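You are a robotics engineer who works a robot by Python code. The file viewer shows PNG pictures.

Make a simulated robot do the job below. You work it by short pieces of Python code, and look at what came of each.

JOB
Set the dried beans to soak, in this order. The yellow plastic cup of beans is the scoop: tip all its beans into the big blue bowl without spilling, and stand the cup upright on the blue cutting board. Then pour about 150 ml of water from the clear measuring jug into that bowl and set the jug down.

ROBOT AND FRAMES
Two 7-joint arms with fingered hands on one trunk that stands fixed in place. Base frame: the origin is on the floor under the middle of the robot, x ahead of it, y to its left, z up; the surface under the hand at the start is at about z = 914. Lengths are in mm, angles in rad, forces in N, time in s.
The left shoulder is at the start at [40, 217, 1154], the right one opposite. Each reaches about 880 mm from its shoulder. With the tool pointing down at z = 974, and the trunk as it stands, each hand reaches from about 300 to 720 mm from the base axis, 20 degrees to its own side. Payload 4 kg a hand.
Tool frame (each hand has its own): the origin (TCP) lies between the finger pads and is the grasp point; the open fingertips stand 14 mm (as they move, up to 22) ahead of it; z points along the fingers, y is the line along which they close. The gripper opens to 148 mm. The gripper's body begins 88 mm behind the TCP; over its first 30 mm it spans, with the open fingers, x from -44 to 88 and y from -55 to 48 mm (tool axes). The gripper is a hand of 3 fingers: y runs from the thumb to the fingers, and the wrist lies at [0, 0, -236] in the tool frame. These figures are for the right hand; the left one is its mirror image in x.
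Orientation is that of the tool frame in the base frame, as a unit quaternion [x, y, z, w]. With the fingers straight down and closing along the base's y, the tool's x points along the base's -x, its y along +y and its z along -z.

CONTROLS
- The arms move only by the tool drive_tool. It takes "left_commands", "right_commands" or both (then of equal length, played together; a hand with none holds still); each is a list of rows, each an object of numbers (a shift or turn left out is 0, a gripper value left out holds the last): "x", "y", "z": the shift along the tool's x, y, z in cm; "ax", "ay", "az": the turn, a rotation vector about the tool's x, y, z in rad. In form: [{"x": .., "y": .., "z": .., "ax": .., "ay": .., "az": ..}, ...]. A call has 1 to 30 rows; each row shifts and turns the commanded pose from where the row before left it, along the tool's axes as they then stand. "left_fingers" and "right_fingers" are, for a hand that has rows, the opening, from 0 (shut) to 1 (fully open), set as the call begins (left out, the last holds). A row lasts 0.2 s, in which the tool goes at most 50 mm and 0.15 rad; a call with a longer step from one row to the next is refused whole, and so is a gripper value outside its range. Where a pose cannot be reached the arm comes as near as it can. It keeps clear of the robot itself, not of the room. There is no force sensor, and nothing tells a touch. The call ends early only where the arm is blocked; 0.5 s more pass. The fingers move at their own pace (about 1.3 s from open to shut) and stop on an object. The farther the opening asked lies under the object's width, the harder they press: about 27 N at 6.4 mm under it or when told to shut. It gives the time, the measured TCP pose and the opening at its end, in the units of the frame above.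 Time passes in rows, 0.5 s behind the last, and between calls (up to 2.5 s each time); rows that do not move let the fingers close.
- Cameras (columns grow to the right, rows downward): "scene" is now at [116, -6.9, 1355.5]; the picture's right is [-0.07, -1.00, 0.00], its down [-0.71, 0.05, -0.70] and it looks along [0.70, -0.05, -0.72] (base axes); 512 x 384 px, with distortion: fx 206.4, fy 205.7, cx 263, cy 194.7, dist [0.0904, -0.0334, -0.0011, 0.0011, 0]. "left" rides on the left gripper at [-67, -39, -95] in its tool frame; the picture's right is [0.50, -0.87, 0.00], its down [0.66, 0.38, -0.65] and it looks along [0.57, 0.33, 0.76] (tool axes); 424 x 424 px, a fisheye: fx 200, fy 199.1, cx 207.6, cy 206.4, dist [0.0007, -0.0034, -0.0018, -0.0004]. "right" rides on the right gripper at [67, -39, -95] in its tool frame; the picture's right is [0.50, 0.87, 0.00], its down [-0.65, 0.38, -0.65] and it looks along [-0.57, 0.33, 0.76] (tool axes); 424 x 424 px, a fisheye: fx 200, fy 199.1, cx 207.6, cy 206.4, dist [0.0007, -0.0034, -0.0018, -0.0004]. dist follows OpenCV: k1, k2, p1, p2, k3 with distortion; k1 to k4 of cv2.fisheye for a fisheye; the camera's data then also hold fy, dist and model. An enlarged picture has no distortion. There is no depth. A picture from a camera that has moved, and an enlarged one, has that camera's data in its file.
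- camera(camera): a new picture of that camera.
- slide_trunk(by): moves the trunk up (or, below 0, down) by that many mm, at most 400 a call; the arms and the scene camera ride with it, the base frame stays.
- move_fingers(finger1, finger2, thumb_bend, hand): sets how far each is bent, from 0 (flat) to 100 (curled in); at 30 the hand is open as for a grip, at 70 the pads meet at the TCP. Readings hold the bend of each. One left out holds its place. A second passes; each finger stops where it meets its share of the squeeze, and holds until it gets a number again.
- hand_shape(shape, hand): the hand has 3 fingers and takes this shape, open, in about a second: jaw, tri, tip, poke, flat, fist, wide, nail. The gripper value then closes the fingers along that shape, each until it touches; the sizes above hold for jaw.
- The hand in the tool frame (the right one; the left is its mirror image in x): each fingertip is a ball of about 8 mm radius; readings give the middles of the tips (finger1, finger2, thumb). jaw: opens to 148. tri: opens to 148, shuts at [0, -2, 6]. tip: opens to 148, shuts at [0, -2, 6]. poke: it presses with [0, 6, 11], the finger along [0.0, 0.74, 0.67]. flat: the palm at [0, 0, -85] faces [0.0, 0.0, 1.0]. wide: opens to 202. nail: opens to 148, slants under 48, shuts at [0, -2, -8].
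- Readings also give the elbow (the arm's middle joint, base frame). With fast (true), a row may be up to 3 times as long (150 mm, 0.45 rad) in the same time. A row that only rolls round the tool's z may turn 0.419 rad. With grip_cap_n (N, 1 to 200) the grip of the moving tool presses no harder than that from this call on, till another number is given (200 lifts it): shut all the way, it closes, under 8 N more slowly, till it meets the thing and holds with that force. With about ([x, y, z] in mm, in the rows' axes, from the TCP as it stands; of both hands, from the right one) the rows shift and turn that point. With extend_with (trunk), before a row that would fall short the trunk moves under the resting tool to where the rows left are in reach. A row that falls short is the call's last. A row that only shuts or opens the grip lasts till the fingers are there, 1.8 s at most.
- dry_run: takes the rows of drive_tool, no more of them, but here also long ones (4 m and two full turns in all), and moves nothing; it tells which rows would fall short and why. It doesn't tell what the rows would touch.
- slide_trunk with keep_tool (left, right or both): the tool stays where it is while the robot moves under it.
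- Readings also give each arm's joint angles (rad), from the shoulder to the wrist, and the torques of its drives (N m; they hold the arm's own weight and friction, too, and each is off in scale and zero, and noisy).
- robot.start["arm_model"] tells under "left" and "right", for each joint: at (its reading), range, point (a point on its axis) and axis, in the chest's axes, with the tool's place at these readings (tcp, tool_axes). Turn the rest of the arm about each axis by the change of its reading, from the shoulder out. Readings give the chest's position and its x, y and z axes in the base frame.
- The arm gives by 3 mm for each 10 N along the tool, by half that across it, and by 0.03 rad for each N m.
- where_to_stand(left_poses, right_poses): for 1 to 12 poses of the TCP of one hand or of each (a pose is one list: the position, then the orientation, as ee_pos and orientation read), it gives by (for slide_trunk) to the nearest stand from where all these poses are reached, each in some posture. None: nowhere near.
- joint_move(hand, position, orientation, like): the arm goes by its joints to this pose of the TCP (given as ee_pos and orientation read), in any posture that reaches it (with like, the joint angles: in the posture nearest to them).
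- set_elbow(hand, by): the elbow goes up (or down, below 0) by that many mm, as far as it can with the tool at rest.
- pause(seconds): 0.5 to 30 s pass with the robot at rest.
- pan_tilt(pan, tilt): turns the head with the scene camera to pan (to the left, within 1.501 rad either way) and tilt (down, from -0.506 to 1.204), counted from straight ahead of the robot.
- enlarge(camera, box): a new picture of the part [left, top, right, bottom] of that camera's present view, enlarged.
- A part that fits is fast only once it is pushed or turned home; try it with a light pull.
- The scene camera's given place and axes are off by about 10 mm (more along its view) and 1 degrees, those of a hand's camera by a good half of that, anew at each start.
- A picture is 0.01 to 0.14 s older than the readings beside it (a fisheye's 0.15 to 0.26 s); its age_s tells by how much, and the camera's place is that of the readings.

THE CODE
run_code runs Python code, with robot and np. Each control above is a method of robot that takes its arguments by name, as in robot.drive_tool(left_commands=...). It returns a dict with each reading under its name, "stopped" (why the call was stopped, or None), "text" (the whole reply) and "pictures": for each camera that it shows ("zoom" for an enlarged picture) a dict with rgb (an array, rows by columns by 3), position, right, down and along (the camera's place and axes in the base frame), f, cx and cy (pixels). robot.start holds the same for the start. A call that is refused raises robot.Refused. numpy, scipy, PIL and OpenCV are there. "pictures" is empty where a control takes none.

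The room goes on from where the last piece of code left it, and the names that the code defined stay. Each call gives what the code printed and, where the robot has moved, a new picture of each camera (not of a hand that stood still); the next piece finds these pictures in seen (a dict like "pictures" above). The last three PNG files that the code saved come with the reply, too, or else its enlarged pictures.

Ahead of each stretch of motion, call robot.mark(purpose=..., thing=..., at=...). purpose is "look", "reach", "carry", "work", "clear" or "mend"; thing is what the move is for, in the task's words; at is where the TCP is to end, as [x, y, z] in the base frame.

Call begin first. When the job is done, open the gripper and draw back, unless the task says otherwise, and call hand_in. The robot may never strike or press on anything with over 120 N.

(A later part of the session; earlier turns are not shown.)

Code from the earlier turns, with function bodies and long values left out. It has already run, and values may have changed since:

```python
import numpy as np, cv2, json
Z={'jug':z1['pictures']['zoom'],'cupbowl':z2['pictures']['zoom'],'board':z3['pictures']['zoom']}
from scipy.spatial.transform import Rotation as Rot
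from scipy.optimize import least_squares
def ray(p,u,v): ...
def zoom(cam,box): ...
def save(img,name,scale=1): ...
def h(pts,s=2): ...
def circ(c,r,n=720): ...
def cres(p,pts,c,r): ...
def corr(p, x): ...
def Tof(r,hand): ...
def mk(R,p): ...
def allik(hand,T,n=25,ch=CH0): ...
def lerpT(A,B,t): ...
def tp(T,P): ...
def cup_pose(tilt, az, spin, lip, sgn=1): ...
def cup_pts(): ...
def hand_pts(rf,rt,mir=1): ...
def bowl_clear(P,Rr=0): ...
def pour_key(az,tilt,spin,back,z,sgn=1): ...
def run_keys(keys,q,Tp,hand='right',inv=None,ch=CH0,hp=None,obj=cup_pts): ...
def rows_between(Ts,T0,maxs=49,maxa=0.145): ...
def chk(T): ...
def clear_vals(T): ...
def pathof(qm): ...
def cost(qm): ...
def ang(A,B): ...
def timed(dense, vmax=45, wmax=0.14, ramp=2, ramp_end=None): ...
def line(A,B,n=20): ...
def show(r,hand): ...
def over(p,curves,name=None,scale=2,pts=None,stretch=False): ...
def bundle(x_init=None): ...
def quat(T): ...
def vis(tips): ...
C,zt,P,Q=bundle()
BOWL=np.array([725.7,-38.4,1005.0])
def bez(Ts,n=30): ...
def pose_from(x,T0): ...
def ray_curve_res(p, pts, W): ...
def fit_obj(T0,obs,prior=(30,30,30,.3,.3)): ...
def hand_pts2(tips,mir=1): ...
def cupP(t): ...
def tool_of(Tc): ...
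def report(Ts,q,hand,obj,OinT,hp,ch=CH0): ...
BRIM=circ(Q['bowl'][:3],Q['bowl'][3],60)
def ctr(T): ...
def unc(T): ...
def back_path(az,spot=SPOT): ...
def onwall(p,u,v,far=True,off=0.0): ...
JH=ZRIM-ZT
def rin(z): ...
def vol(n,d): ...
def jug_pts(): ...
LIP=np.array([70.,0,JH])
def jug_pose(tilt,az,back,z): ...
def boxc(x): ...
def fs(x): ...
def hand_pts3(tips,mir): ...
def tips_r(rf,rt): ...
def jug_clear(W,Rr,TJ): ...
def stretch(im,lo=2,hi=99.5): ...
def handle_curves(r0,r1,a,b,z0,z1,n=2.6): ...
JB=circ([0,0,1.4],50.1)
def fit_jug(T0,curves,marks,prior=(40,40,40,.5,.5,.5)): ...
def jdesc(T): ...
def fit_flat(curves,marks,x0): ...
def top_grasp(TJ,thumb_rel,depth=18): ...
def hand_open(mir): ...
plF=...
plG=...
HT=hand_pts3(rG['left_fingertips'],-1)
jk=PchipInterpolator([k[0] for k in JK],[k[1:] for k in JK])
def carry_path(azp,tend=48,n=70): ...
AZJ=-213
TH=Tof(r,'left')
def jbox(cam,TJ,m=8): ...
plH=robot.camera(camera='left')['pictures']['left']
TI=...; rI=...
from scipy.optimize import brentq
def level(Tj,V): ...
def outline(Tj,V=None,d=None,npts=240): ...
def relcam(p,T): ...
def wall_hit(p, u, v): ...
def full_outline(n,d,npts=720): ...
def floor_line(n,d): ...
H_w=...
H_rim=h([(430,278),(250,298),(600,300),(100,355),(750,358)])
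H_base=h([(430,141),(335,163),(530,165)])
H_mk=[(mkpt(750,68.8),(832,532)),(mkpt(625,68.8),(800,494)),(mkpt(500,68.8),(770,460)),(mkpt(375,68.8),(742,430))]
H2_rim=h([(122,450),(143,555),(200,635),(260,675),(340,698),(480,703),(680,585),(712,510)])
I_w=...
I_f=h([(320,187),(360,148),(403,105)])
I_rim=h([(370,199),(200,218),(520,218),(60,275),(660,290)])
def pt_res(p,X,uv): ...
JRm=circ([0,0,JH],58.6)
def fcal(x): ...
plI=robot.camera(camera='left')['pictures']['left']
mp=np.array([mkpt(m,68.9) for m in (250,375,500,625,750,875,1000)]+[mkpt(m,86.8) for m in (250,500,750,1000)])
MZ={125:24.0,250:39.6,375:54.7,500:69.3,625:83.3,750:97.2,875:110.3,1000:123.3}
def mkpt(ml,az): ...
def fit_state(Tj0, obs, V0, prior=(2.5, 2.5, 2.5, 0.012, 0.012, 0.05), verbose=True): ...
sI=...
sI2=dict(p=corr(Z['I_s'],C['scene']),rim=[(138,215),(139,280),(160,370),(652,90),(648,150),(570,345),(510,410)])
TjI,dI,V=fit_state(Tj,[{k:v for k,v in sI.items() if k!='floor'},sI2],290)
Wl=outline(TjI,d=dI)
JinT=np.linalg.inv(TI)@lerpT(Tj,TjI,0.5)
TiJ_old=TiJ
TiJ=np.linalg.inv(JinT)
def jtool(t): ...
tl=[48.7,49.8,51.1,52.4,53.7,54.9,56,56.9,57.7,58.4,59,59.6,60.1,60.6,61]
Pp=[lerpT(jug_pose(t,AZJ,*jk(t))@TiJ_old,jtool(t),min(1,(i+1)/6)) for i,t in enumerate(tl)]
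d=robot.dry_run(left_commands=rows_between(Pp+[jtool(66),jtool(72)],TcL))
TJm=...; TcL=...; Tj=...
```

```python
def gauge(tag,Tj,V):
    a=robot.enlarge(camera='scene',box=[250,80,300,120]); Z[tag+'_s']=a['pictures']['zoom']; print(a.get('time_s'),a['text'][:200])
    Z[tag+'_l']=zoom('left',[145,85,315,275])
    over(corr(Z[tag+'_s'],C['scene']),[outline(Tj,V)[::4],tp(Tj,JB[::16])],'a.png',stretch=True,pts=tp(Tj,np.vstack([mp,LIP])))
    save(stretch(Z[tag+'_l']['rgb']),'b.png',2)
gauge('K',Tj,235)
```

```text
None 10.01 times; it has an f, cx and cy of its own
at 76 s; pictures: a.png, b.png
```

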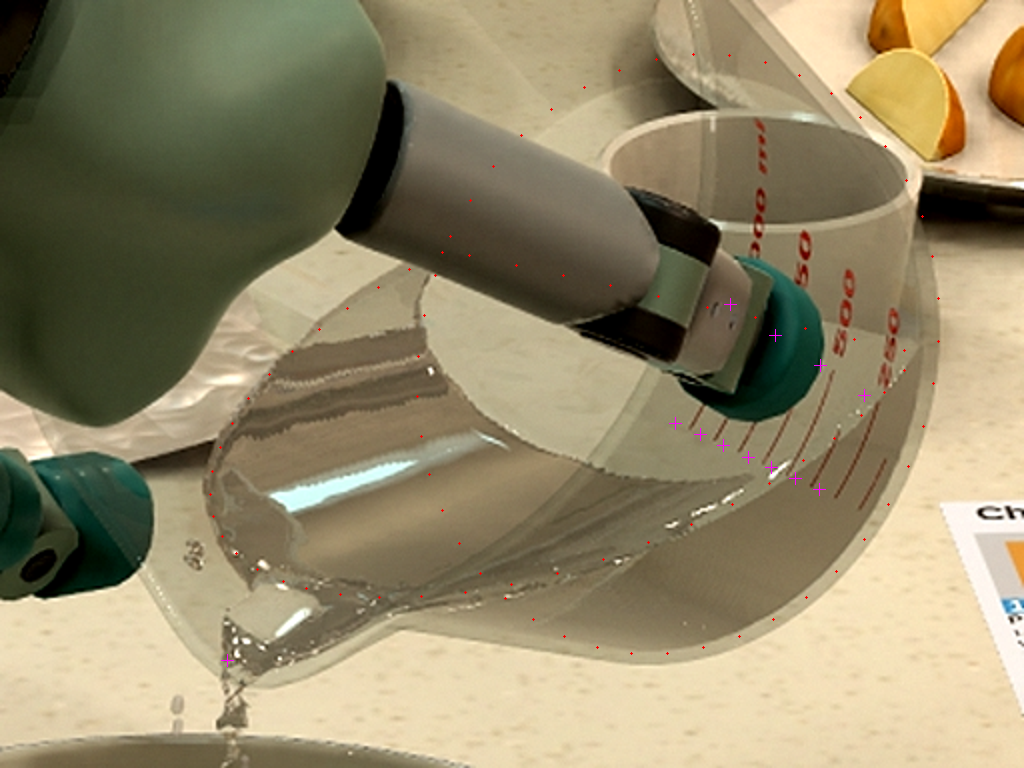

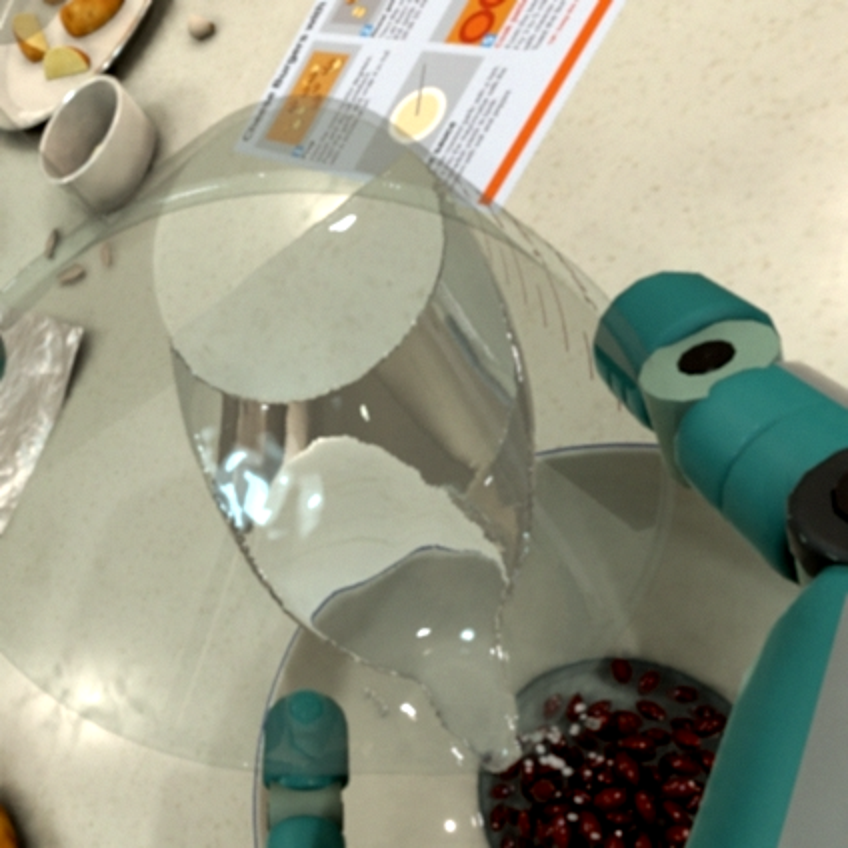

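```python
sK=dict(p=corr(Z['K_s'],C['scene']),
  marks={(1000,68.9):(689,430),(875,68.9):(714,441),(750,68.9):(739,452),(625,68.9):(763,464),(375,68.9):(811,487),(250,68.9):(835,498),(125,68.9):(859,510),(500,86.8):(833,369),(125,78):(885,458)},
  base=[(660,664),(740,647),(820,603),(890,515),(930,410),(939,320),(600,92),(540,130)],
  water=[(208,465),(240,400),(290,350),(350,310),(420,270),(500,597),(600,565),(680,527),(780,470),(865,405)])
sK['marks'].pop((125,78))
TjK,dK,V=fit_state(Tj,[sK],235,prior=(2.5,2.5,2.5,.02,.02,.05))
print('lip head',dK-TjK[2,:3]@LIP)
over(sK['p'],[outline(TjK,d=dK)[::3],tp(TjK,JRm[::12]),tp(TjK,JB[::12])],'a.png',stretch=True,pts=tp(TjK,np.vstack([mp,LIP])))
```

```text
x [ 1.243  0.859 -3.862 -0.008 -0.     0.023 13.907] rms 1.31
pos [ 876.4 -135.2 1051.8] az 148.0 tilt 61.13 (fwd 61.12 side 1.06) V 271
[-0.4  1.2 -0.4 -0.2  0.6 -0.2 -0.1 -0.2  0.1 -0.3 -0.6  0.3 -0.7 -1.9  0.7 -0.6 -2.3  0.9 -0.9 -2.7  1.   0.9 -0.9  0.2 -0.5  0.  -1.   0.9  1.8  1.5 -0.5
 -1.2  0.8 -0.7  0.1  2.3  3.1 -0.9  0.8  2.9  3.6  2.7  0.5  0.3 -1.5 -0.4 -0.   0.5]
lip head 4.799482997423258
at 76 s; pictures: a.png
```

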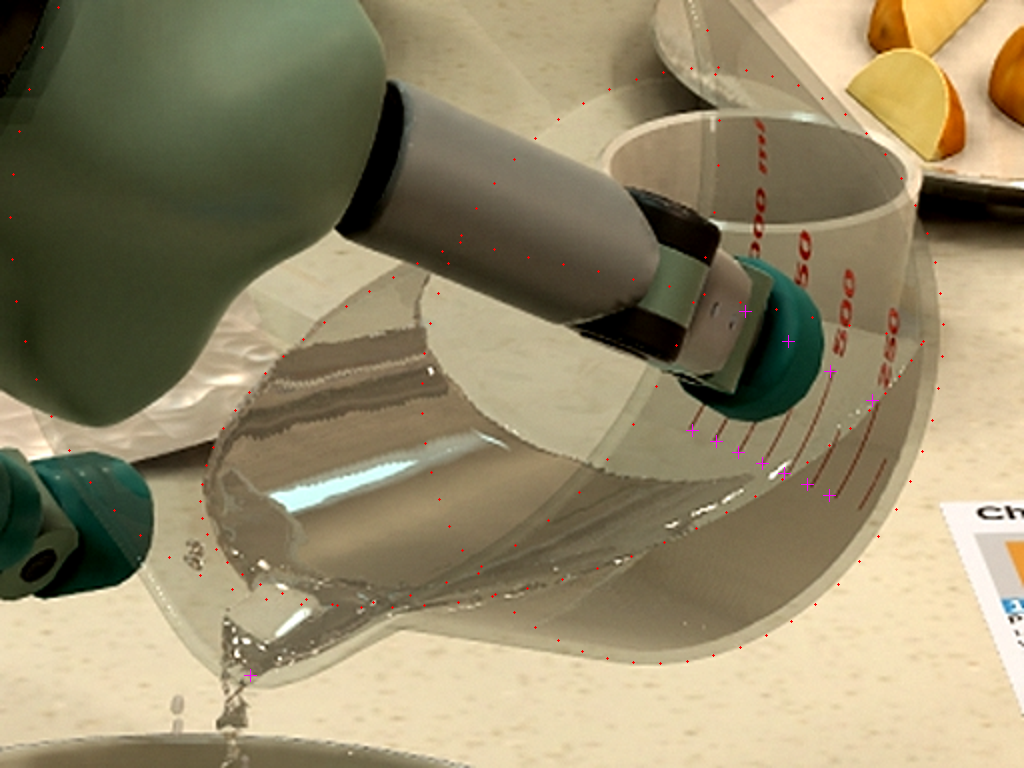

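```python
BRf=circ(Q['bowl'][:3],Q['bowl'][3]-1.0,1440)
wp=[(plF,(160,74),P['cL']),(plF,(527,605),P['cR']),(plG,(126,79),P['cL']),(plG,(535,626),P['cR']),(plH,(124,297),P['cL']),
    (Z['lL'],(470.5,506.5),P['cL']),(Z['lB'],(730.5,186.5),P['cR'])]
wc=[(Z['I_l3'],[(270,582),(350,575),(430,574)],BRf),(Z['I_l'],[(322,712),(308,770),(303,830)],BRf),(plI,[(470,609),(520,621),(560,623)],BRf),
    (Z['J_l'],[(520,430),(600,426),(262,630),(243,700),(238,770),(245,840)],BRf),
    (Z['lcup'],[(410,255),(523,430),(365,687),(246,500),(300,325),(490,305),(480,600),(280,630)],circ(Q['cup'][:3],Q['cup'][3]))]
H2t=[((140,365),0),((425,678),1),((712,365),2)]
I3_mk=[((375,68.9),(237,376)),((500,68.9),(279,424)),((625,68.9),(325,476)),((750,68.9),(375,533)),((875,68.9),(432,598)),((1000,68.9),(497,671)),((750,86.8),(329,351))]
def fcal2(x,use_world=True):
    cl=C['left']+x[:6]; JT=pose_from(x[6:12],JinT); out=[]
    rs,zs,rimr,rimz,wall=x[16:21]
    S=np.array([1+rs,1+rs,1+zs])
    TjH=TH@JT; TjI=TI@JT@mk(Rot.from_rotvec([x[14],x[15],0]).as_matrix(),[0,0,0])
    TjI[:3,3]+=tp(TI@JT,[0,0,128])[0]-tp(TjI,[0,0,128])[0]
    pH=relcam(corr(Z['H_l'],cl),TjH); pH2=relcam(corr(Z['H_l2'],cl),TjH); pI=relcam(corr(Z['I_l'],cl),TjI); pI3=relcam(corr(Z['I_l3'],cl),TjI)
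    RM=circ([0,0,JH+rimz],58.6+rimr)*S
    def mp_(X): X=X.copy(); X[:2]*=1+wall/55; return X*S
    nH=TjH[2,:3]*S; nI=TjI[2,:3]*S
    parts={}
    parts['Hw']=ray_curve_res(pH,H_w,full_outline(nH,x[12])*S); parts['Hrim']=ray_curve_res(pH,H_rim,RM); parts['Hbase']=np.array(ray_curve_res(pH,H_base,JB*S))/2; parts['H2rim']=ray_curve_res(pH2,H2_rim,RM)
    parts['Hmk']=sum([pt_res(pH,mp_(X),uv) for X,uv in H_mk],[])
    parts['Iw']=ray_curve_res(pI,I_w,full_outline(nI,x[13])*S); parts['If']=ray_curve_res(pI,I_f,(floor_line(nI,x[13]))*S); parts['Irim']=ray_curve_res(pI,I_rim,RM)
    parts['Imk']=sum([pt_res(pI3,mp_(mkpt(*k)),uv) for k,uv in I3_mk],[])
    for k in list(parts): parts[k]=np.array(parts[k])/0.4
    parts['wp']=np.array(sum([list(np.array(pt_res(corr(p,cl),X,uv))/(1.0+np.linalg.norm(X-p['position'])*0.003)) for p,uv,X in wp],[]))
    parts['wc']=np.array(sum([ray_curve_res(corr(p,cl),h(pts),W) for p,pts,W in wc],[]))/2.0
    parts['prior']=np.r_[(cl)/np.array([4,4,6,.008,.008,.008]),x[6:12]/np.array([2,2,3,.008,.008,.05]),x[14]/.015,x[15]/.015,rs/.015,zs/.015,rimr/1,rimz/1,wall/0.7]
    fcal2.o=(TjH,TjI,JT,parts,nH,nI)
    return np.concatenate(list(parts.values()))
x0=np.r_[np.zeros(12),44.3,27.5,0,0,np.zeros(5)]
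rc=least_squares(fcal2,x0,x_scale=[1,1,1,.01,.01,.01]*2+[1,1,.01,.01,.01,.01,1,1,1],max_nfev=30); fcal2(rc.x); TjH_,TjI_,JT,parts,nH,nI=fcal2.o
with np.printoptions(precision=3): print(rc.x,C['left']+rc.x[:6],np.sqrt(np.mean(rc.fun**2)))
for k,v in parts.items(): print(k,v.round(1))
print('V upright',vol(nH/np.linalg.norm(nH),rc.x[12]/np.linalg.norm(nH)),'V tilted',vol(nI/np.linalg.norm(nI),rc.x[13]/np.linalg.norm(nI))); print(jdesc(TjH_)); print(jdesc(TjI_))
```

```text
[ 0.773  3.552 -1.727  0.004 -0.003  0.002  1.208 -1.542  2.116 -0.015 -0.013  0.03  46.338 25.874  0.013  0.005 -0.02  -0.001 -0.608  3.023  0.735] [ 2.192  5.272 -4.597  0.011 -0.002  0.008] 1.380767052131348
Hw [ 1.4 -0.2  1.8 -1.1 -2.1 -1.1  0.1  2.5  0.4  0.9  1.1  1.8]
Hrim [3.8 3.  3.9 2.  3.5]
Hbase [-0.7 -0.7 -0.3]
H2rim [-0.1  0.4 -1.7 -1.8  1.5  0.6 -0.6 -0.3]
Hmk [-2.7  2.  -1.4 -2.8  0.8 -1.4 -2.3  0.2 -1.  -1.9 -0.1 -0.8]
Iw [-0.2  0.2  0.2  0.1 -0.4  1.2  1.6 -0.7  0.8 -0.4 -0.9 -2.8 -2.8]
If [ 1.9 -0.1 -2.5]
Irim [-3.3 -2.6 -4.3 -1.5 -2.5]
Imk [ 0.9 -1.   0.4  0.9 -0.8  0.4  1.  -0.7  0.5  1.8 -0.4  1.   1.9 -0.2  1.2  2.4 -0.   1.7  0.5 -0.4  0.2]
wp [-0.6  0.1  0.3  0.7  0.3 -1.  -0.4  1.9  1.4 -2.1  0.6 -0.9 -0.4 -1.2 -0.6 -0.  -0.6 -0.4  0.7  0.4 -0.5]
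wc [-0.4 -0.2 -0.2 -0.8 -0.6 -0.4 -0.8  1.5  1.5  0.   0.2 -0.6 -0.5 -0.5 -0.5 -0.2 -0.4 -0.2  0.2  0.1 -0.4 -0.3  0.6]
prior [ 0.5  1.3 -0.8  1.3 -0.3  1.   0.6 -0.8  0.7 -1.9 -1.6  0.6  0.9  0.4 -1.4 -0.  -0.6  3.   1.1]
V upright 308.30877233994767 V tilted 267.9890401576111
pos [ 490.2  133.2 1015.1] az -122.2 tilt 1.61 (fwd -1.33 side -0.91)
pos [ 846.8 -119.7 1062.7] az 148.4 tilt 47.62 (fwd 47.60 side 1.48)
at 76 s; pictures: none, as the robot has not moved
```

```python
G0=mk(np.eye(3),[0,0,128.]); G0i=np.linalg.inv(G0)
def wob(T,x): return T@G0@mk(Rot.from_rotvec(x[3:6]).as_matrix(),x[:3])@G0i
def fcal3(x):
    cl=C['left']+x[:6]; JT=wob(JinT,x[6:12]); 
    rs,zs,rimr,rimz,wall=x[20:25]; S=np.array([1+rs,1+rs,1+zs])
    TjH=TH@JT; TjI=wob(TI@JT,x[14:20])
    pH=relcam(corr(Z['H_l'],cl),TjH); pH2=relcam(corr(Z['H_l2'],cl),TjH); pI=relcam(corr(Z['I_l'],cl),TjI); pI3=relcam(corr(Z['I_l3'],cl),TjI)
    RM=circ([0,0,JH+rimz],58.6+rimr)*S
    def mp_(X): X=X.copy(); X[:2]*=1+wall/55; return X*S
    nH=TjH[2,:3]*S; nI=TjI[2,:3]*S
    parts={}
    parts['Hw']=ray_curve_res(pH,H_w,full_outline(nH,x[12])*S); parts['Hrim']=ray_curve_res(pH,H_rim,RM); parts['Hbase']=np.array(ray_curve_res(pH,H_base,JB*S))/2; parts['H2rim']=ray_curve_res(pH2,H2_rim,RM)
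    parts['Hmk']=sum([pt_res(pH,mp_(X),uv) for X,uv in H_mk],[])
    parts['Iw']=ray_curve_res(pI,I_w,full_outline(nI,x[13])*S); parts['If']=ray_curve_res(pI,I_f,(floor_line(nI,x[13]))*S); parts['Irim']=ray_curve_res(pI,I_rim,RM)
    parts['Imk']=sum([pt_res(pI3,mp_(mkpt(*k)),uv) for k,uv in I3_mk],[])
    for k in list(parts): parts[k]=np.array(parts[k])/0.4
    parts['wp']=np.array(sum([list(np.array(pt_res(corr(p,cl),X,uv))/(1.0+np.linalg.norm(X-p['position'])*0.003)) for p,uv,X in wp],[]))
    parts['wc']=np.array(sum([ray_curve_res(corr(p,cl),h(pts),W) for p,pts,W in wc],[]))/2.0
    parts['prior']=np.r_[(cl)/np.array([4,4,6,.008,.008,.008]),x[6:12]/np.array([2,2,3,.008,.008,.05]),x[14:20]/np.array([2,2,1,.02,.02,.01]),rs/.015,zs/.015,rimr/1,rimz/1,wall/0.7]
    VH=vol(nH/np.linalg.norm(nH),x[12]/np.linalg.norm(nH)); VI=vol(nI/np.linalg.norm(nI),x[13]/np.linalg.norm(nI))
    if fcal3.tie: parts['V']=np.array([(VH-290)/5,(VI-290)/5])
    fcal3.o=(TjH,TjI,JT,parts,VH,VI)
    return np.concatenate(list(parts.values()))
for tie in (False,True):
    fcal3.tie=tie
    x0=np.r_[np.zeros(12),44.3,27.5,np.zeros(11)]
    rc=least_squares(fcal3,x0,x_scale=[1,1,1,.01,.01,.01]*2+[1,1,1,1,1,.01,.01,.01,.01,.01,1,1,1],max_nfev=20); fcal3(rc.x); TjH_,TjI_,JT,parts,VH,VI=fcal3.o
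    with np.printoptions(precision=3): print(rc.x,C['left']+rc.x[:6],np.sqrt(np.mean(rc.fun**2)))
    for k,v in parts.items(): print(k,v.round(1))
    print('V upright',VH,'V tilted',VI); print(jdesc(TjH_)); print(jdesc(TjI_))
```

```text
[ 0.763  3.154 -2.229  0.002 -0.003  0.001  0.96  -0.869  2.13  -0.007 -0.001  0.035 44.337 25.901 -1.304  1.421 -2.102  0.005 -0.006 -0.003 -0.007  0.002
 -0.254  1.219  0.498] [ 2.182  4.873 -5.099  0.009 -0.002  0.007] 0.800229342616221
Hw [ 0.7 -0.5  1.8 -0.7 -1.7 -0.7  0.2  2.2 -0.1  0.1  0.2  1. ]
Hrim [ 0.3 -0.2  0.4 -0.8  0.3]
Hbase [-0.3 -0.1  0.1]
H2rim [-0.5  1.1 -1.  -1.3  1.7  0.6 -0.7 -0.9]
Hmk [ 0.1  0.1  0.  -0.4 -0.7 -0.2 -0.2 -1.1 -0.1 -0.2 -1.  -0.1]
Iw [-0.1 -0.  -0.2 -0.4 -1.   0.6  1.2 -0.8  1.1  0.1  0.  -1.7 -1.5]
If [ 2.2  0.1 -2.4]
Irim [ 0.   0.7 -1.1  1.3  0.3]
Imk [-0.3 -0.  -0.1 -0.3  0.1 -0.2 -0.2  0.2 -0.1  0.5  0.4  0.3  0.6  0.5  0.4  1.   0.6  0.7 -0.8  0.2 -0.3]
wp [-0.5  0.1  0.3  0.5  0.4 -1.3 -0.4  1.9  1.3 -2.3  0.7 -1.2 -0.3 -1.2 -0.7  0.2 -0.7 -0.5  0.6  0.3 -0.4]
wc [-0.4 -0.3 -0.3 -0.7 -0.5 -0.4 -0.9  1.4  1.4 -0.   0.1 -0.5 -0.4 -0.4 -0.5 -0.2 -0.3 -0.2  0.1  0.1 -0.3 -0.2  0.5]
prior [ 0.5  1.2 -0.8  1.1 -0.2  0.9  0.5 -0.4  0.7 -0.9 -0.1  0.7 -0.7  0.7 -2.1  0.3 -0.3 -0.3 -0.4  0.1 -0.3  1.2  0.7]
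V upright 291.1134719821001 V tilted 268.49798721378227
pos [ 490.1  133.4 1015.2] az -121.9 tilt 0.76 (fwd -0.63 side -0.42)
pos [ 848.  -120.7 1061.3] az 148.4 tilt 47.65 (fwd 47.63 side 1.61)
[ 0.561  3.202 -2.218  0.002 -0.002  0.001  1.065 -1.09   1.904 -0.006  0.     0.034 44.304 26.244 -1.14   1.39  -2.661  0.005 -0.008 -0.004 -0.006 -0.001
 -0.117  1.606  0.658] [ 1.979  4.922 -5.088  0.009 -0.001  0.007] 0.8550768979725349
Hw [ 0.7 -0.6  1.8 -0.7 -1.7 -0.8  0.1  2.1 -0.3 -0.   0.   0.9]
Hrim [ 0.3 -0.2  0.4 -0.8  0.3]
Hbase [-0.3 -0.1  0. ]
H2rim [-0.4  1.1 -1.  -1.4  1.6  0.5 -0.7 -0.9]
Hmk [ 0.   0.1  0.  -0.3 -0.6 -0.2 -0.1 -1.  -0.1 -0.1 -0.9 -0.1]
Iw [-0.6 -0.3 -0.4 -0.4 -0.9  0.9  1.5 -0.5  1.3  0.3  0.1 -1.7 -1.6]
If [ 2.6  0.5 -2. ]
Irim [ 0.1  0.6 -1.1  1.1  0.3]
Imk [ 0.1 -0.   0.  -0.1  0.1 -0.1 -0.2  0.1 -0.1  0.4  0.3  0.2  0.3  0.4  0.2  0.6  0.4  0.4 -0.8  0.2 -0.3]
wp [-0.5  0.1  0.3  0.4  0.4 -1.3 -0.3  1.9  1.3 -2.4  0.7 -1.2 -0.3 -1.2 -0.7  0.2 -0.7 -0.5  0.5  0.4 -0.5]
wc [-0.4 -0.3 -0.3 -0.7 -0.5 -0.4 -0.9  1.3  1.3 -0.   0.1 -0.5 -0.4 -0.4 -0.5 -0.2 -0.3 -0.1  0.1  0.  -0.3 -0.2  0.5]
prior [ 0.5  1.2 -0.8  1.1 -0.1  0.9  0.5 -0.5  0.6 -0.8  0.   0.7 -0.6  0.7 -2.7  0.3 -0.4 -0.4 -0.4 -0.  -0.1  1.6  0.9]
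V [ 0.4 -3.5]
V upright 291.7829052226608 V tilted 272.693375008356
pos [ 490.   133.5 1014.9] az -122.0 tilt 0.69 (fwd -0.59 side -0.37)
pos [ 848.4 -120.8 1060.5] az 148.3 tilt 47.60 (fwd 47.58 side 1.55)
at 76 s; pictures: none, as the robot has not moved
```

```python
fcal3.tie=False
rc=least_squares(fcal3,rc.x,x_scale=[1,1,1,.01,.01,.01]*2+[1,1,1,1,1,.01,.01,.01,.01,.01,1,1,1],max_nfev=15); fcal3(rc.x); XC=rc.x.copy(); TjI_=fcal3.o[1]; print(fcal3.o[4:])
CL3=C['left']+XC[:6]; JinT_I=np.linalg.inv(TI)@TjI_; JinT_H=fcal3.o[2]
tl=np.r_[61.3,np.arange(61.75,66.01,0.47)]; tl[-1]=66
Pp=[jtool(t) for t in tl]
r=robot.drive_tool(left_commands=rows_between(Pp,TcL)+[dict(x=0.0)]*10); show(r,'left'); TcL=Pp[-1]; rL=r; TLm=Tof(r,'left'); Tj=TLm@JinT; print(jdesc(Tj),tp(Tj,LIP))
def gauge(tag,Tm,V):
    Tj=Tm@JinT
    Z[tag+'_s']=zoom('scene',[250,82,300,122]); Z[tag+'_l']=zoom('left',[150,85,310,245]); Z[tag+'_w']=zoom('scene',[222,85,322,165])
    save(stretch(Z[tag+'_s']['rgb']),'a.png',2); save(stretch(Z[tag+'_l']['rgb'],8,99),'b.png',2.5); save(Z[tag+'_w']['rgb'],'c.png',2)
gauge('L',TLm,170)
```

```text
(291.1134235213382, 268.4979943514441)
t 83.7 stopped None
  ee_pos [773.6, -66.3, 1109.4]
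  orientation [0.28, 0.791, -0.128, 0.529]
  opening 111.5
  bend [40.0, 41.0, 41.0]
  fingertips [[-55.7, 30.6, 5.8], [54.2, 30.7, 5.8], [-0.1, -64.6, 6.7]]
  joint angles [1.737, 0.202, -1.703, 1.157, -2.246, 0.613, -1.044]
  joint torques [23.4, -0.98, 7.37, -2.69, -0.81, -1.37, -0.13]
  elbow [397.8, 260.8, 1211.7]
  chest [5.4, -1.6, 1153.4]
pos [ 874.8 -135.1 1055.6] az 146.9 tilt 66.05 (fwd 66.05 side 0.31) [[ 739.42  -46.78 1050.77]]
at 84 s; pictures: scene, left, a.png, b.png, c.png
```

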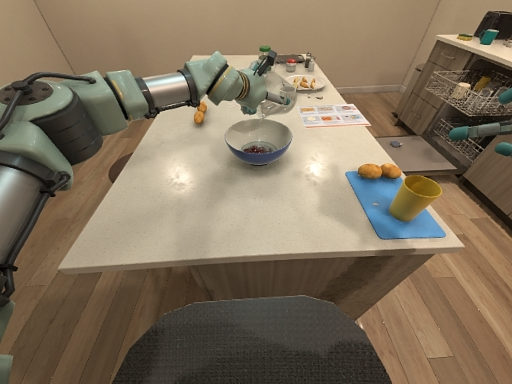

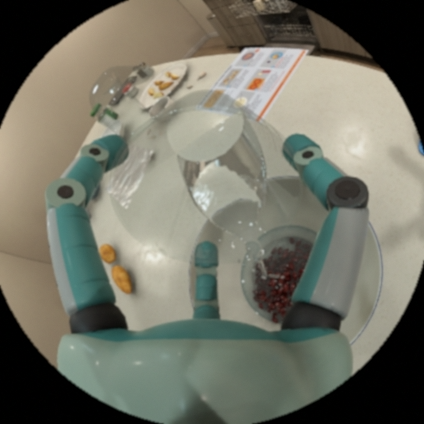

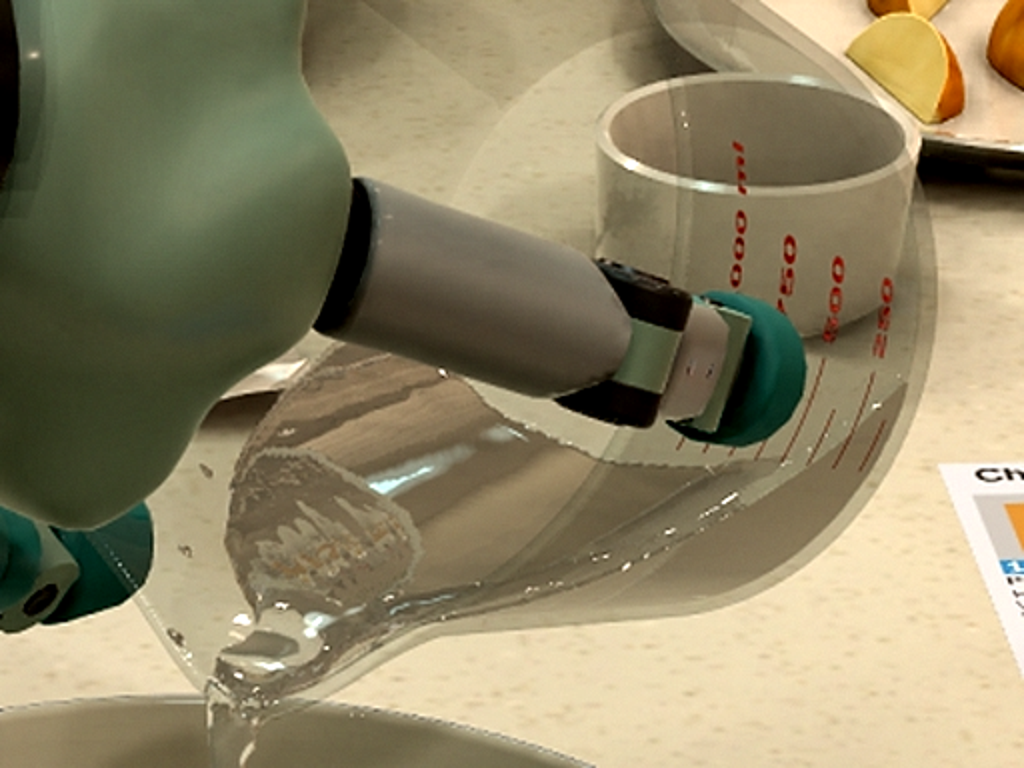

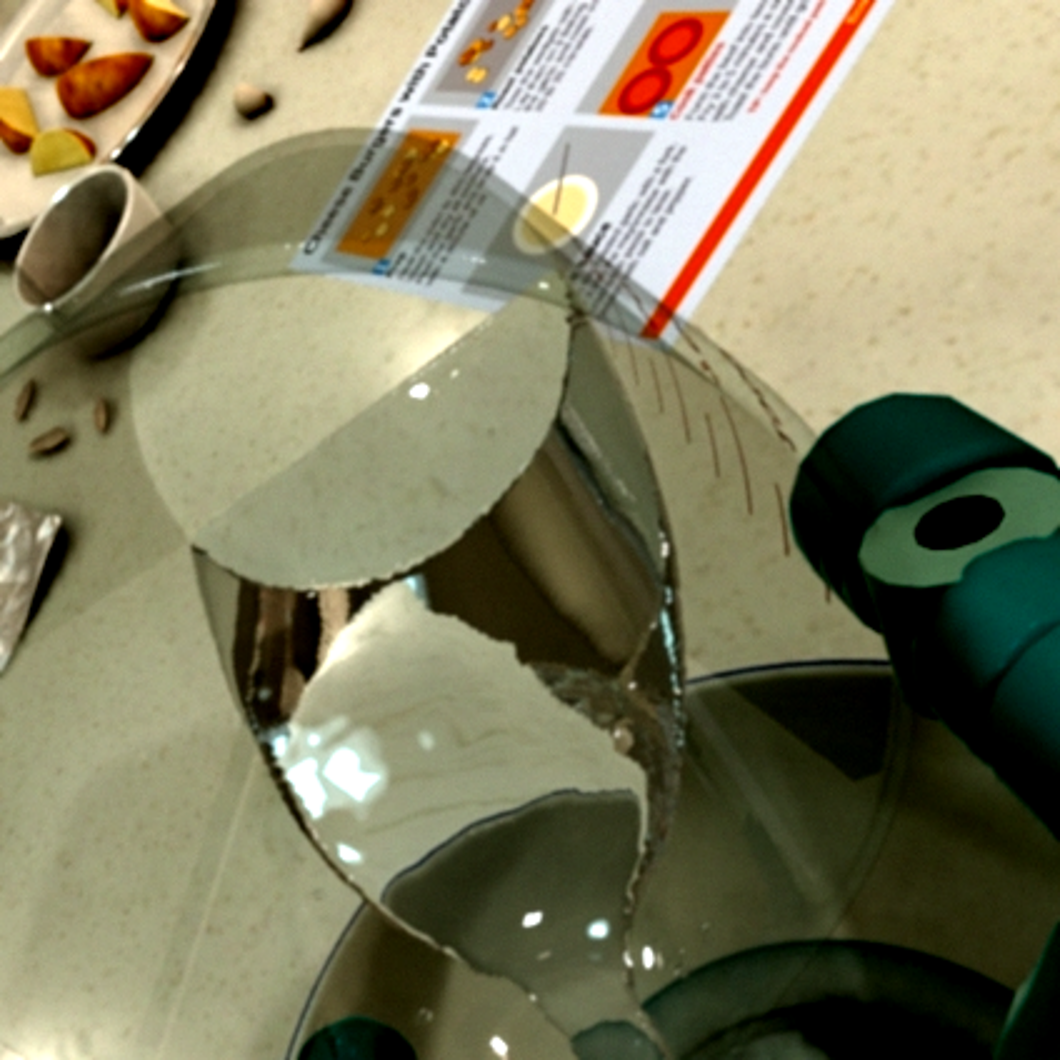

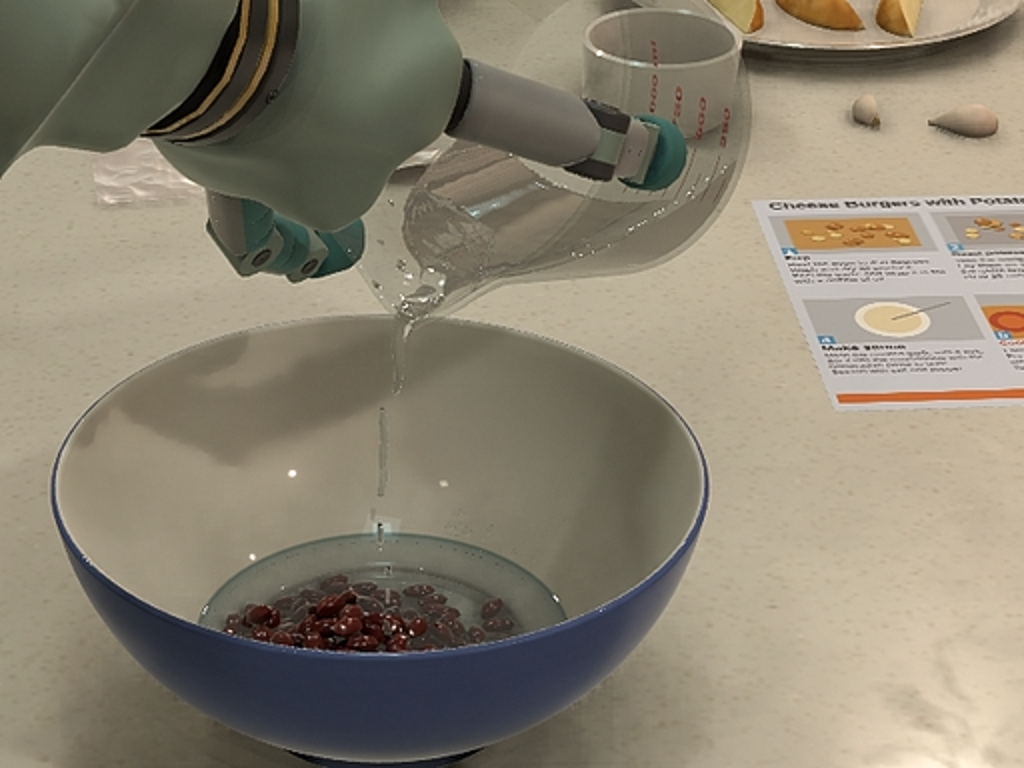

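```python
rs_,zs_,rimr_,rimz_,wall_=XC[20:25]; S_=np.array([1+rs_,1+rs_,1+zs_]); RM_=circ([0,0,JH+rimz_],58.6+rimr_)*S_
def left_gauge(pic,Tm,ob,sc,V0):
    Tj0=Tm@JinT_I
    def f(x):
        T=wob(Tj0,x[:6]); p=relcam(corr(pic,CL3),T); n=T[2,:3]*S_; out=[]
        out+=ray_curve_res(p,h(ob['water'],sc),full_outline(n,x[6])*S_)
        if 'floor' in ob: out+=ray_curve_res(p,h(ob['floor'],sc),floor_line(n,x[6])*S_)
        out+=ray_curve_res(p,h(ob['rim'],sc),RM_)
        for k,uv in ob['marks'].items():
            X=mkpt(k,68.9); X[:2]*=1+wall_/55; X=X*S_; d=ray(p,*h(uv,sc)); w=X-p['position']; out+=list(w-d*(w@d))
        return np.r_[np.array(out)/.4,x[:6]/np.array([1,1,.5,.012,.012,.01])]
    r=least_squares(f,np.r_[np.zeros(6),level(Tj0,V0)[1]],x_scale=[1,1,1,.01,.01,.01,1]); T=wob(Tj0,r.x[:6]); n=T[2,:3]*S_; nn=np.linalg.norm(n)
    V=vol(n/nn,r.x[6]/nn)
    with np.printoptions(precision=3): print('left x',r.x,'rms %.2f'%np.sqrt(np.mean(r.fun**2)))
    print(jdesc(T),'V %.0f'%V,'head %.1f'%(r.x[6]-n@LIP)); print(r.fun.round(1)); return T,V
obL=dict(water=[(193,545),(215,630),(245,715),(285,795),(335,870),(385,910),(440,950),(590,330),(630,410),(662,510),(683,640),(682,740),(655,855)],
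 floor=[(215,520),(300,460),(400,388),(500,315)],rim=[(50,322),(150,282),(300,258),(440,266),(560,295)],
 marks={250:(636,385),375:(661,411),500:(688,442),625:(717,476),750:(750,513),875:(787,555),1000:(829,600)})
left_gauge(Z['L_l'],TLm,obL,2.5,160)
obK=dict(water=[(176,375),(195,450),(222,510),(255,575),(290,615),(330,641),(490,290),(520,370),(533,450),(528,530)],floor=[(200,327),(300,250)],rim=[(100,222),(200,192),(290,182),(380,187)],marks={500:(525,302),625:(546,325),750:(568,351),875:(591,380)})
left_gauge(Z['K_l'],TJm,obK,2,240)
sL=dict(p=corr(Z['L_s'],C['scene']),
  marks={(1000,68.9):(680,449),(875,68.9):(706,452),(750,68.9):(731,456),(625,68.9):(757,459),(500,68.9):(783,461),(375,68.9):(808,465),(250,68.9):(834,468),(125,68.9):(860,471),(500,86.8):(823,358),(250,86.8):(873,372)},
  base=[(620,25),(520,90),(460,180),(930,210),(937,330),(900,445),(820,555),(720,607)],
  water=[(227,525),(240,465),(275,405),(330,350),(480,607),(580,580),(660,542),(730,503),(870,410),(905,382)])
TjL,dL,V=fit_state(Tj,[sL],170,prior=(2.5,2.5,2.5,.02,.02,.05)); print('head',dL-TjL[2,:3]@LIP)
over(sL['p'],[outline(TjL,d=dL)[::3],tp(TjL,JRm[::12]),tp(TjL,JB[::12])],'a.png',stretch=True,pts=tp(TjL,np.vstack([mp,LIP])))
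```

```text
left x [-0.777 -0.309  1.239 -0.002 -0.012 -0.001  1.623] rms 1.04
pos [ 873.6 -134.  1054.9] az 147.8 tilt 64.97 (fwd 64.95 side 1.85) V 179 head 2.8
[-2.7 -1.4 -1.4 -1.2 -1.6  2.3  1.9  1.  -0.1 -0.2 -0.2  0.   0.8 -2.  -0.4  0.7  1.3  0.1  0.1  0.6  1.   1.   0.4 -1.1  0.1  0.6 -1.4  0.2 -0.1 -1.2 -0.1
 -0.6 -0.8 -0.3 -0.6 -0.7 -0.4 -1.2 -0.6 -0.8 -0.8 -0.7 -0.6 -0.8 -0.3  2.5 -0.2 -1.  -0.1]
left x [ 1.268  1.431  1.373 -0.015 -0.012  0.021 12.64 ] rms 1.34
pos [ 871.7 -132.2 1052.6] az 149.2 tilt 60.06 (fwd 60.03 side 2.33) V 242 head -0.1
[-0.3 -0.   1.5 -2.6 -2.5  0.6  2.5  0.3 -0.6 -0.2  0.7  2.5 -1.4 -0.3 -0.2 -0.7  1.1 -2.3  0.5  0.  -1.9 -0.  -0.4 -0.9 -0.3 -0.8  0.6 -0.5  1.3  1.4  2.7
 -1.2 -1.   2.1]
x [-0.926  1.323 -1.87  -0.017 -0.009 -0.001  1.907] rms 1.08
pos [ 876.6 -135.3 1054.6] az 147.7 tilt 65.55 (fwd 65.55 side -0.13) V 190
[-0.5  1.1 -0.4 -0.4  0.6 -0.2 -0.7  0.1 -0.  -0.6 -0.5  0.2 -0.  -1.2  0.4 -0.3 -1.8  0.6 -0.2 -2.5  0.9 -0.  -3.1  1.1 -0.1  0.8 -0.3  0.3 -1.   0.3  0.
 -0.9 -0.1  2.   1.7  2.5 -0.4 -1.   0.4  0.4 -0.2  1.1  0.5  0.1  2.1  3.1  0.8 -1.2 -0.4  0.5 -0.7 -0.8 -0.4 -0. ]
head 5.2887930305262625
at 84 s; pictures: a.png
```

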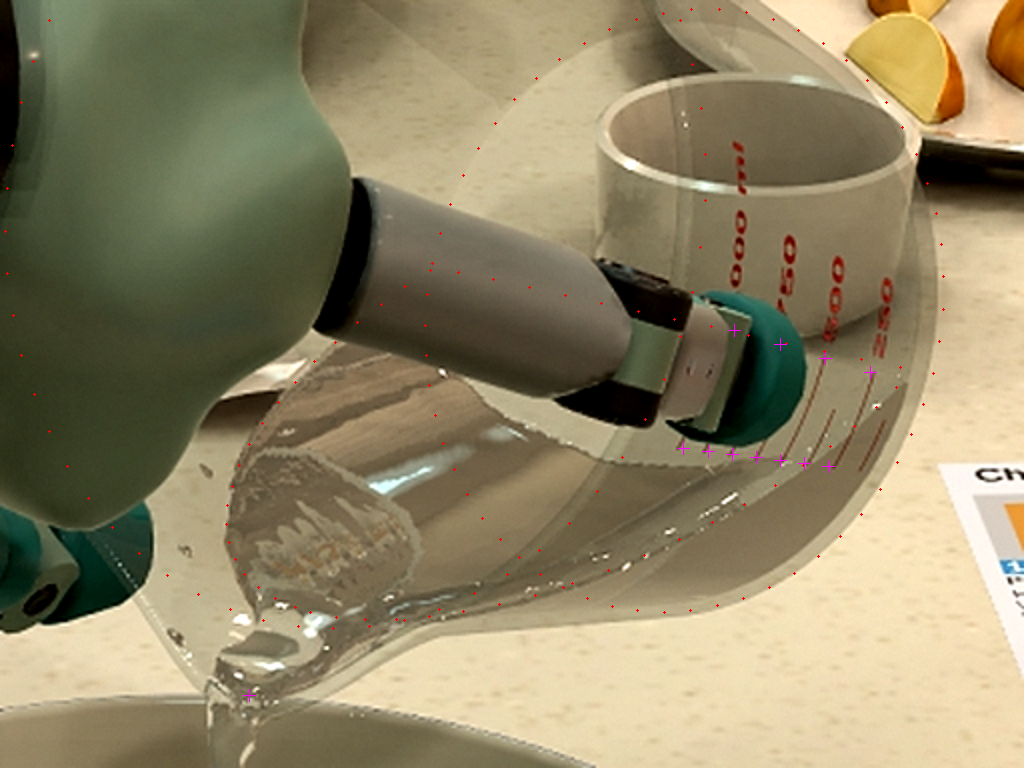

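```python
Pp=[jtool(t) for t in (66.3,66.8,67.3,67.7,68.1,68.3)]
r=robot.drive_tool(left_commands=rows_between(Pp,TcL)+[dict(x=0.0)]*12); show(r,'left'); TcL=Pp[-1]; rM=r; TMm=Tof(r,'left'); Tj=TMm@JinT; print(jdesc(Tj),tp(Tj,LIP))
gauge('M',TMm,150)
```

```text
t 90.5 stopped None
  ee_pos [770.8, -66.0, 1106.3]
  orientation [0.276, 0.78, -0.128, 0.546]
  opening 111.5
  bend [40.0, 41.0, 41.0]
  fingertips [[-55.7, 30.6, 5.8], [54.2, 30.7, 5.8], [-0.1, -64.6, 6.7]]
  joint angles [1.702, 0.222, -1.677, 1.203, -2.391, 0.606, -0.942]
  joint torques [22.39, -0.64, 7.32, -2.06, -0.96, -1.26, -0.1]
  elbow [399.8, 270.9, 1200.2]
  chest [5.4, -1.6, 1153.4]
pos [ 874.2 -135.2 1057.4] az 147.1 tilt 68.37 (fwd 68.37 side -0.06) [[ 738.76  -47.61 1046.11]]
at 91 s; pictures: scene, left, a.png, b.png, c.png
```

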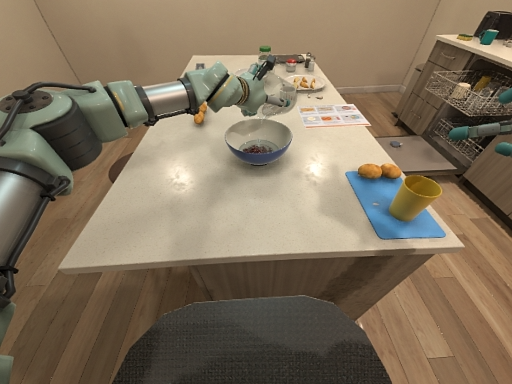

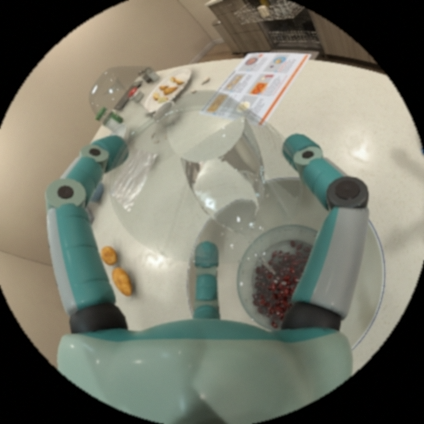

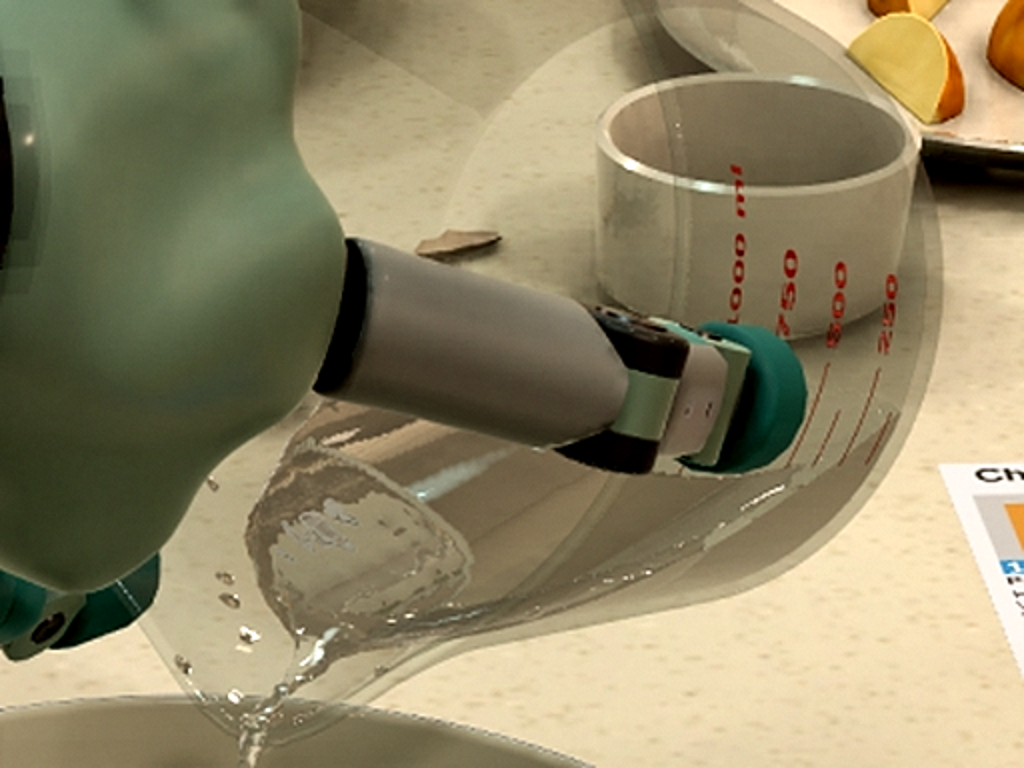

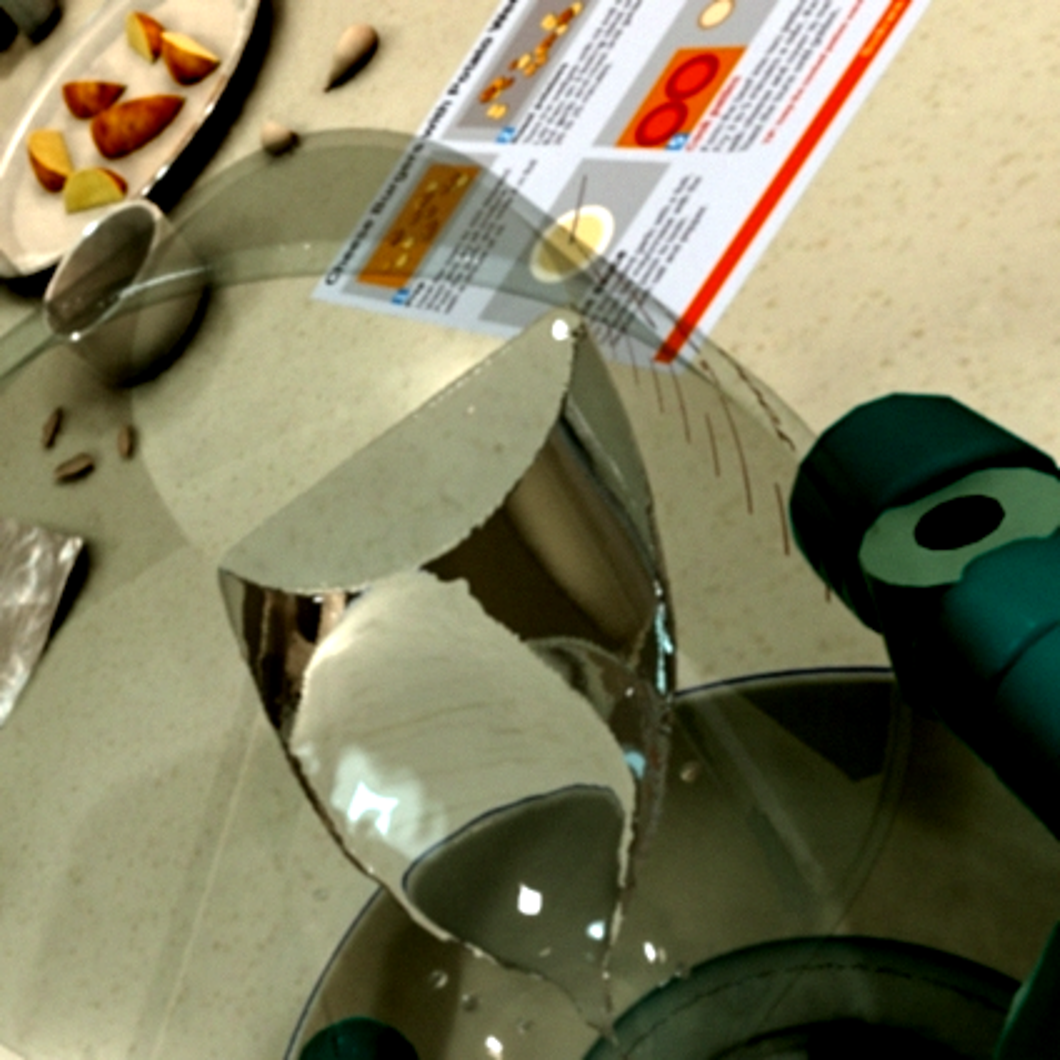

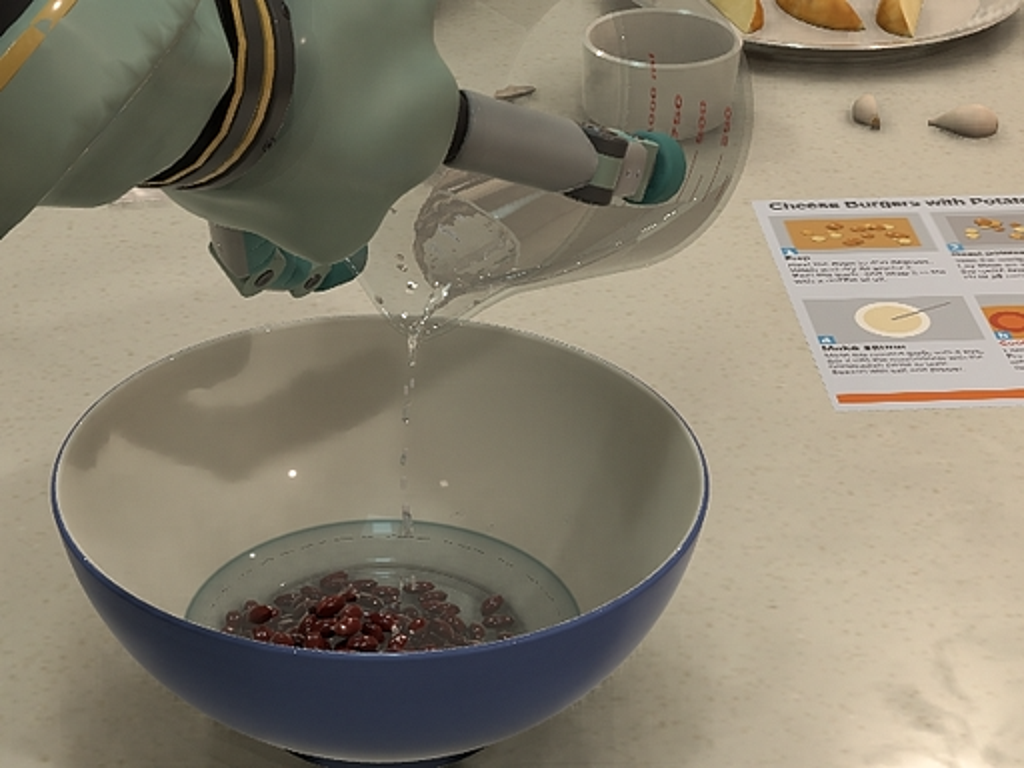

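```python
obM=dict(water=[(219,575),(243,650),(275,730),(310,805),(350,862),(420,925),(490,960),(595,355),(630,435),(655,530),(676,650),(668,770),(640,860)],
 floor=[(240,540),(320,478),(420,400),(520,333)],rim=[(50,322),(150,282),(300,259),(440,266),(560,295)],
 marks={250:(637,385),375:(661,411),500:(688,442),625:(717,476),750:(750,513),875:(787,555),1000:(829,600)})
left_gauge(Z['M_l'],TMm,obM,2.5,130)
sM=dict(p=corr(Z['M_s'],C['scene']),
  marks={(500,68.9):(790,465),(375,68.9):(815,465),(250,68.9):(841,465),(125,68.9):(867,465),(500,86.8):(828,362),(250,86.8):(879,367)},
  base=[(620,8),(520,75),(455,175),(932,190),(942,290),(915,410),(840,530),(750,588)],
  water=[(247,540),(258,495),(285,445),(320,402),(480,625),(560,602),(640,572),(710,535),(775,492),(893,415)])
TjM,dM,V=fit_state(Tj,[sM],140,prior=(2.5,2.5,2.5,.02,.02,.05)); print('head',dM-TjM[2,:3]@LIP)
over(sM['p'],[outline(TjM,d=dM)[::3],tp(TjM,JRm[::12]),tp(TjM,JB[::12])],'a.png',stretch=True,pts=tp(TjM,np.vstack([mp,LIP])))
for tag,pts in (('L',[(200,620),(235,578),(300,545),(380,533),(460,544),(530,577),(566,618)]),('M',[(186,612),(220,568),(300,530),(385,519),(470,531),(545,568),(579,612)])):
    p=corr(Z[tag+'_w'],C['scene'])
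    rr_=least_squares(lambda x:cres(p,h(pts),np.array([BOWL[0],BOWL[1],x[0]]),x[1]),[940,70]); print(tag,'bowl water z,r',rr_.x,np.abs(rr_.fun).max())
```

```text
left x [-0.476 -0.985 -0.19   0.007 -0.002 -0.01  -5.606] rms 1.00
pos [ 874.2 -135.4 1057.1] az 147.3 tilt 67.87 (fwd 67.87 side 1.24) V 139 head 3.8
[-1.7 -0.   0.4 -1.3 -0.8  1.6  1.6  1.8  0.1  0.3 -1.6 -0.   1.9  0.1 -1.4 -3.3 -0.7  1.3  1.   1.3  1.2  1.1 -0.9 -0.7 -0.3 -0.1 -0.8 -0.  -0.4 -0.8 -0.2
 -0.6 -0.6 -0.3 -0.3 -0.7 -0.2 -0.6 -0.7 -0.4  0.  -1.1 -0.  -0.5 -1.  -0.4  0.6 -0.2 -1. ]
x [-1.945  2.367 -1.496 -0.024 -0.013  0.008 -4.058] rms 1.33
pos [ 875.8 -135.5 1057.2] az 148.5 tilt 67.64 (fwd 67.64 side -0.13) V 153
[-0.5 -1.   0.3 -0.6 -1.7  0.5 -0.7 -2.6  0.8 -0.8 -3.5  1.1 -0.8  1.3 -0.4  0.3 -1.1  0.4 -0.6 -0.7 -0.3  1.5  2.1  2.7  0.1 -0.6 -1.  -0.2  0.6  1.8  1.
  1.4  0.9  1.6  2.9 -2.4 -0.8  0.9 -0.6 -1.2 -0.6  0.2]
head 5.207440424605582
L bowl water z,r [939.12  66.5 ] 0.8649795425318926
M bowl water z,r [942.78  70.97] 0.7672613469942936
at 91 s; pictures: a.png
```

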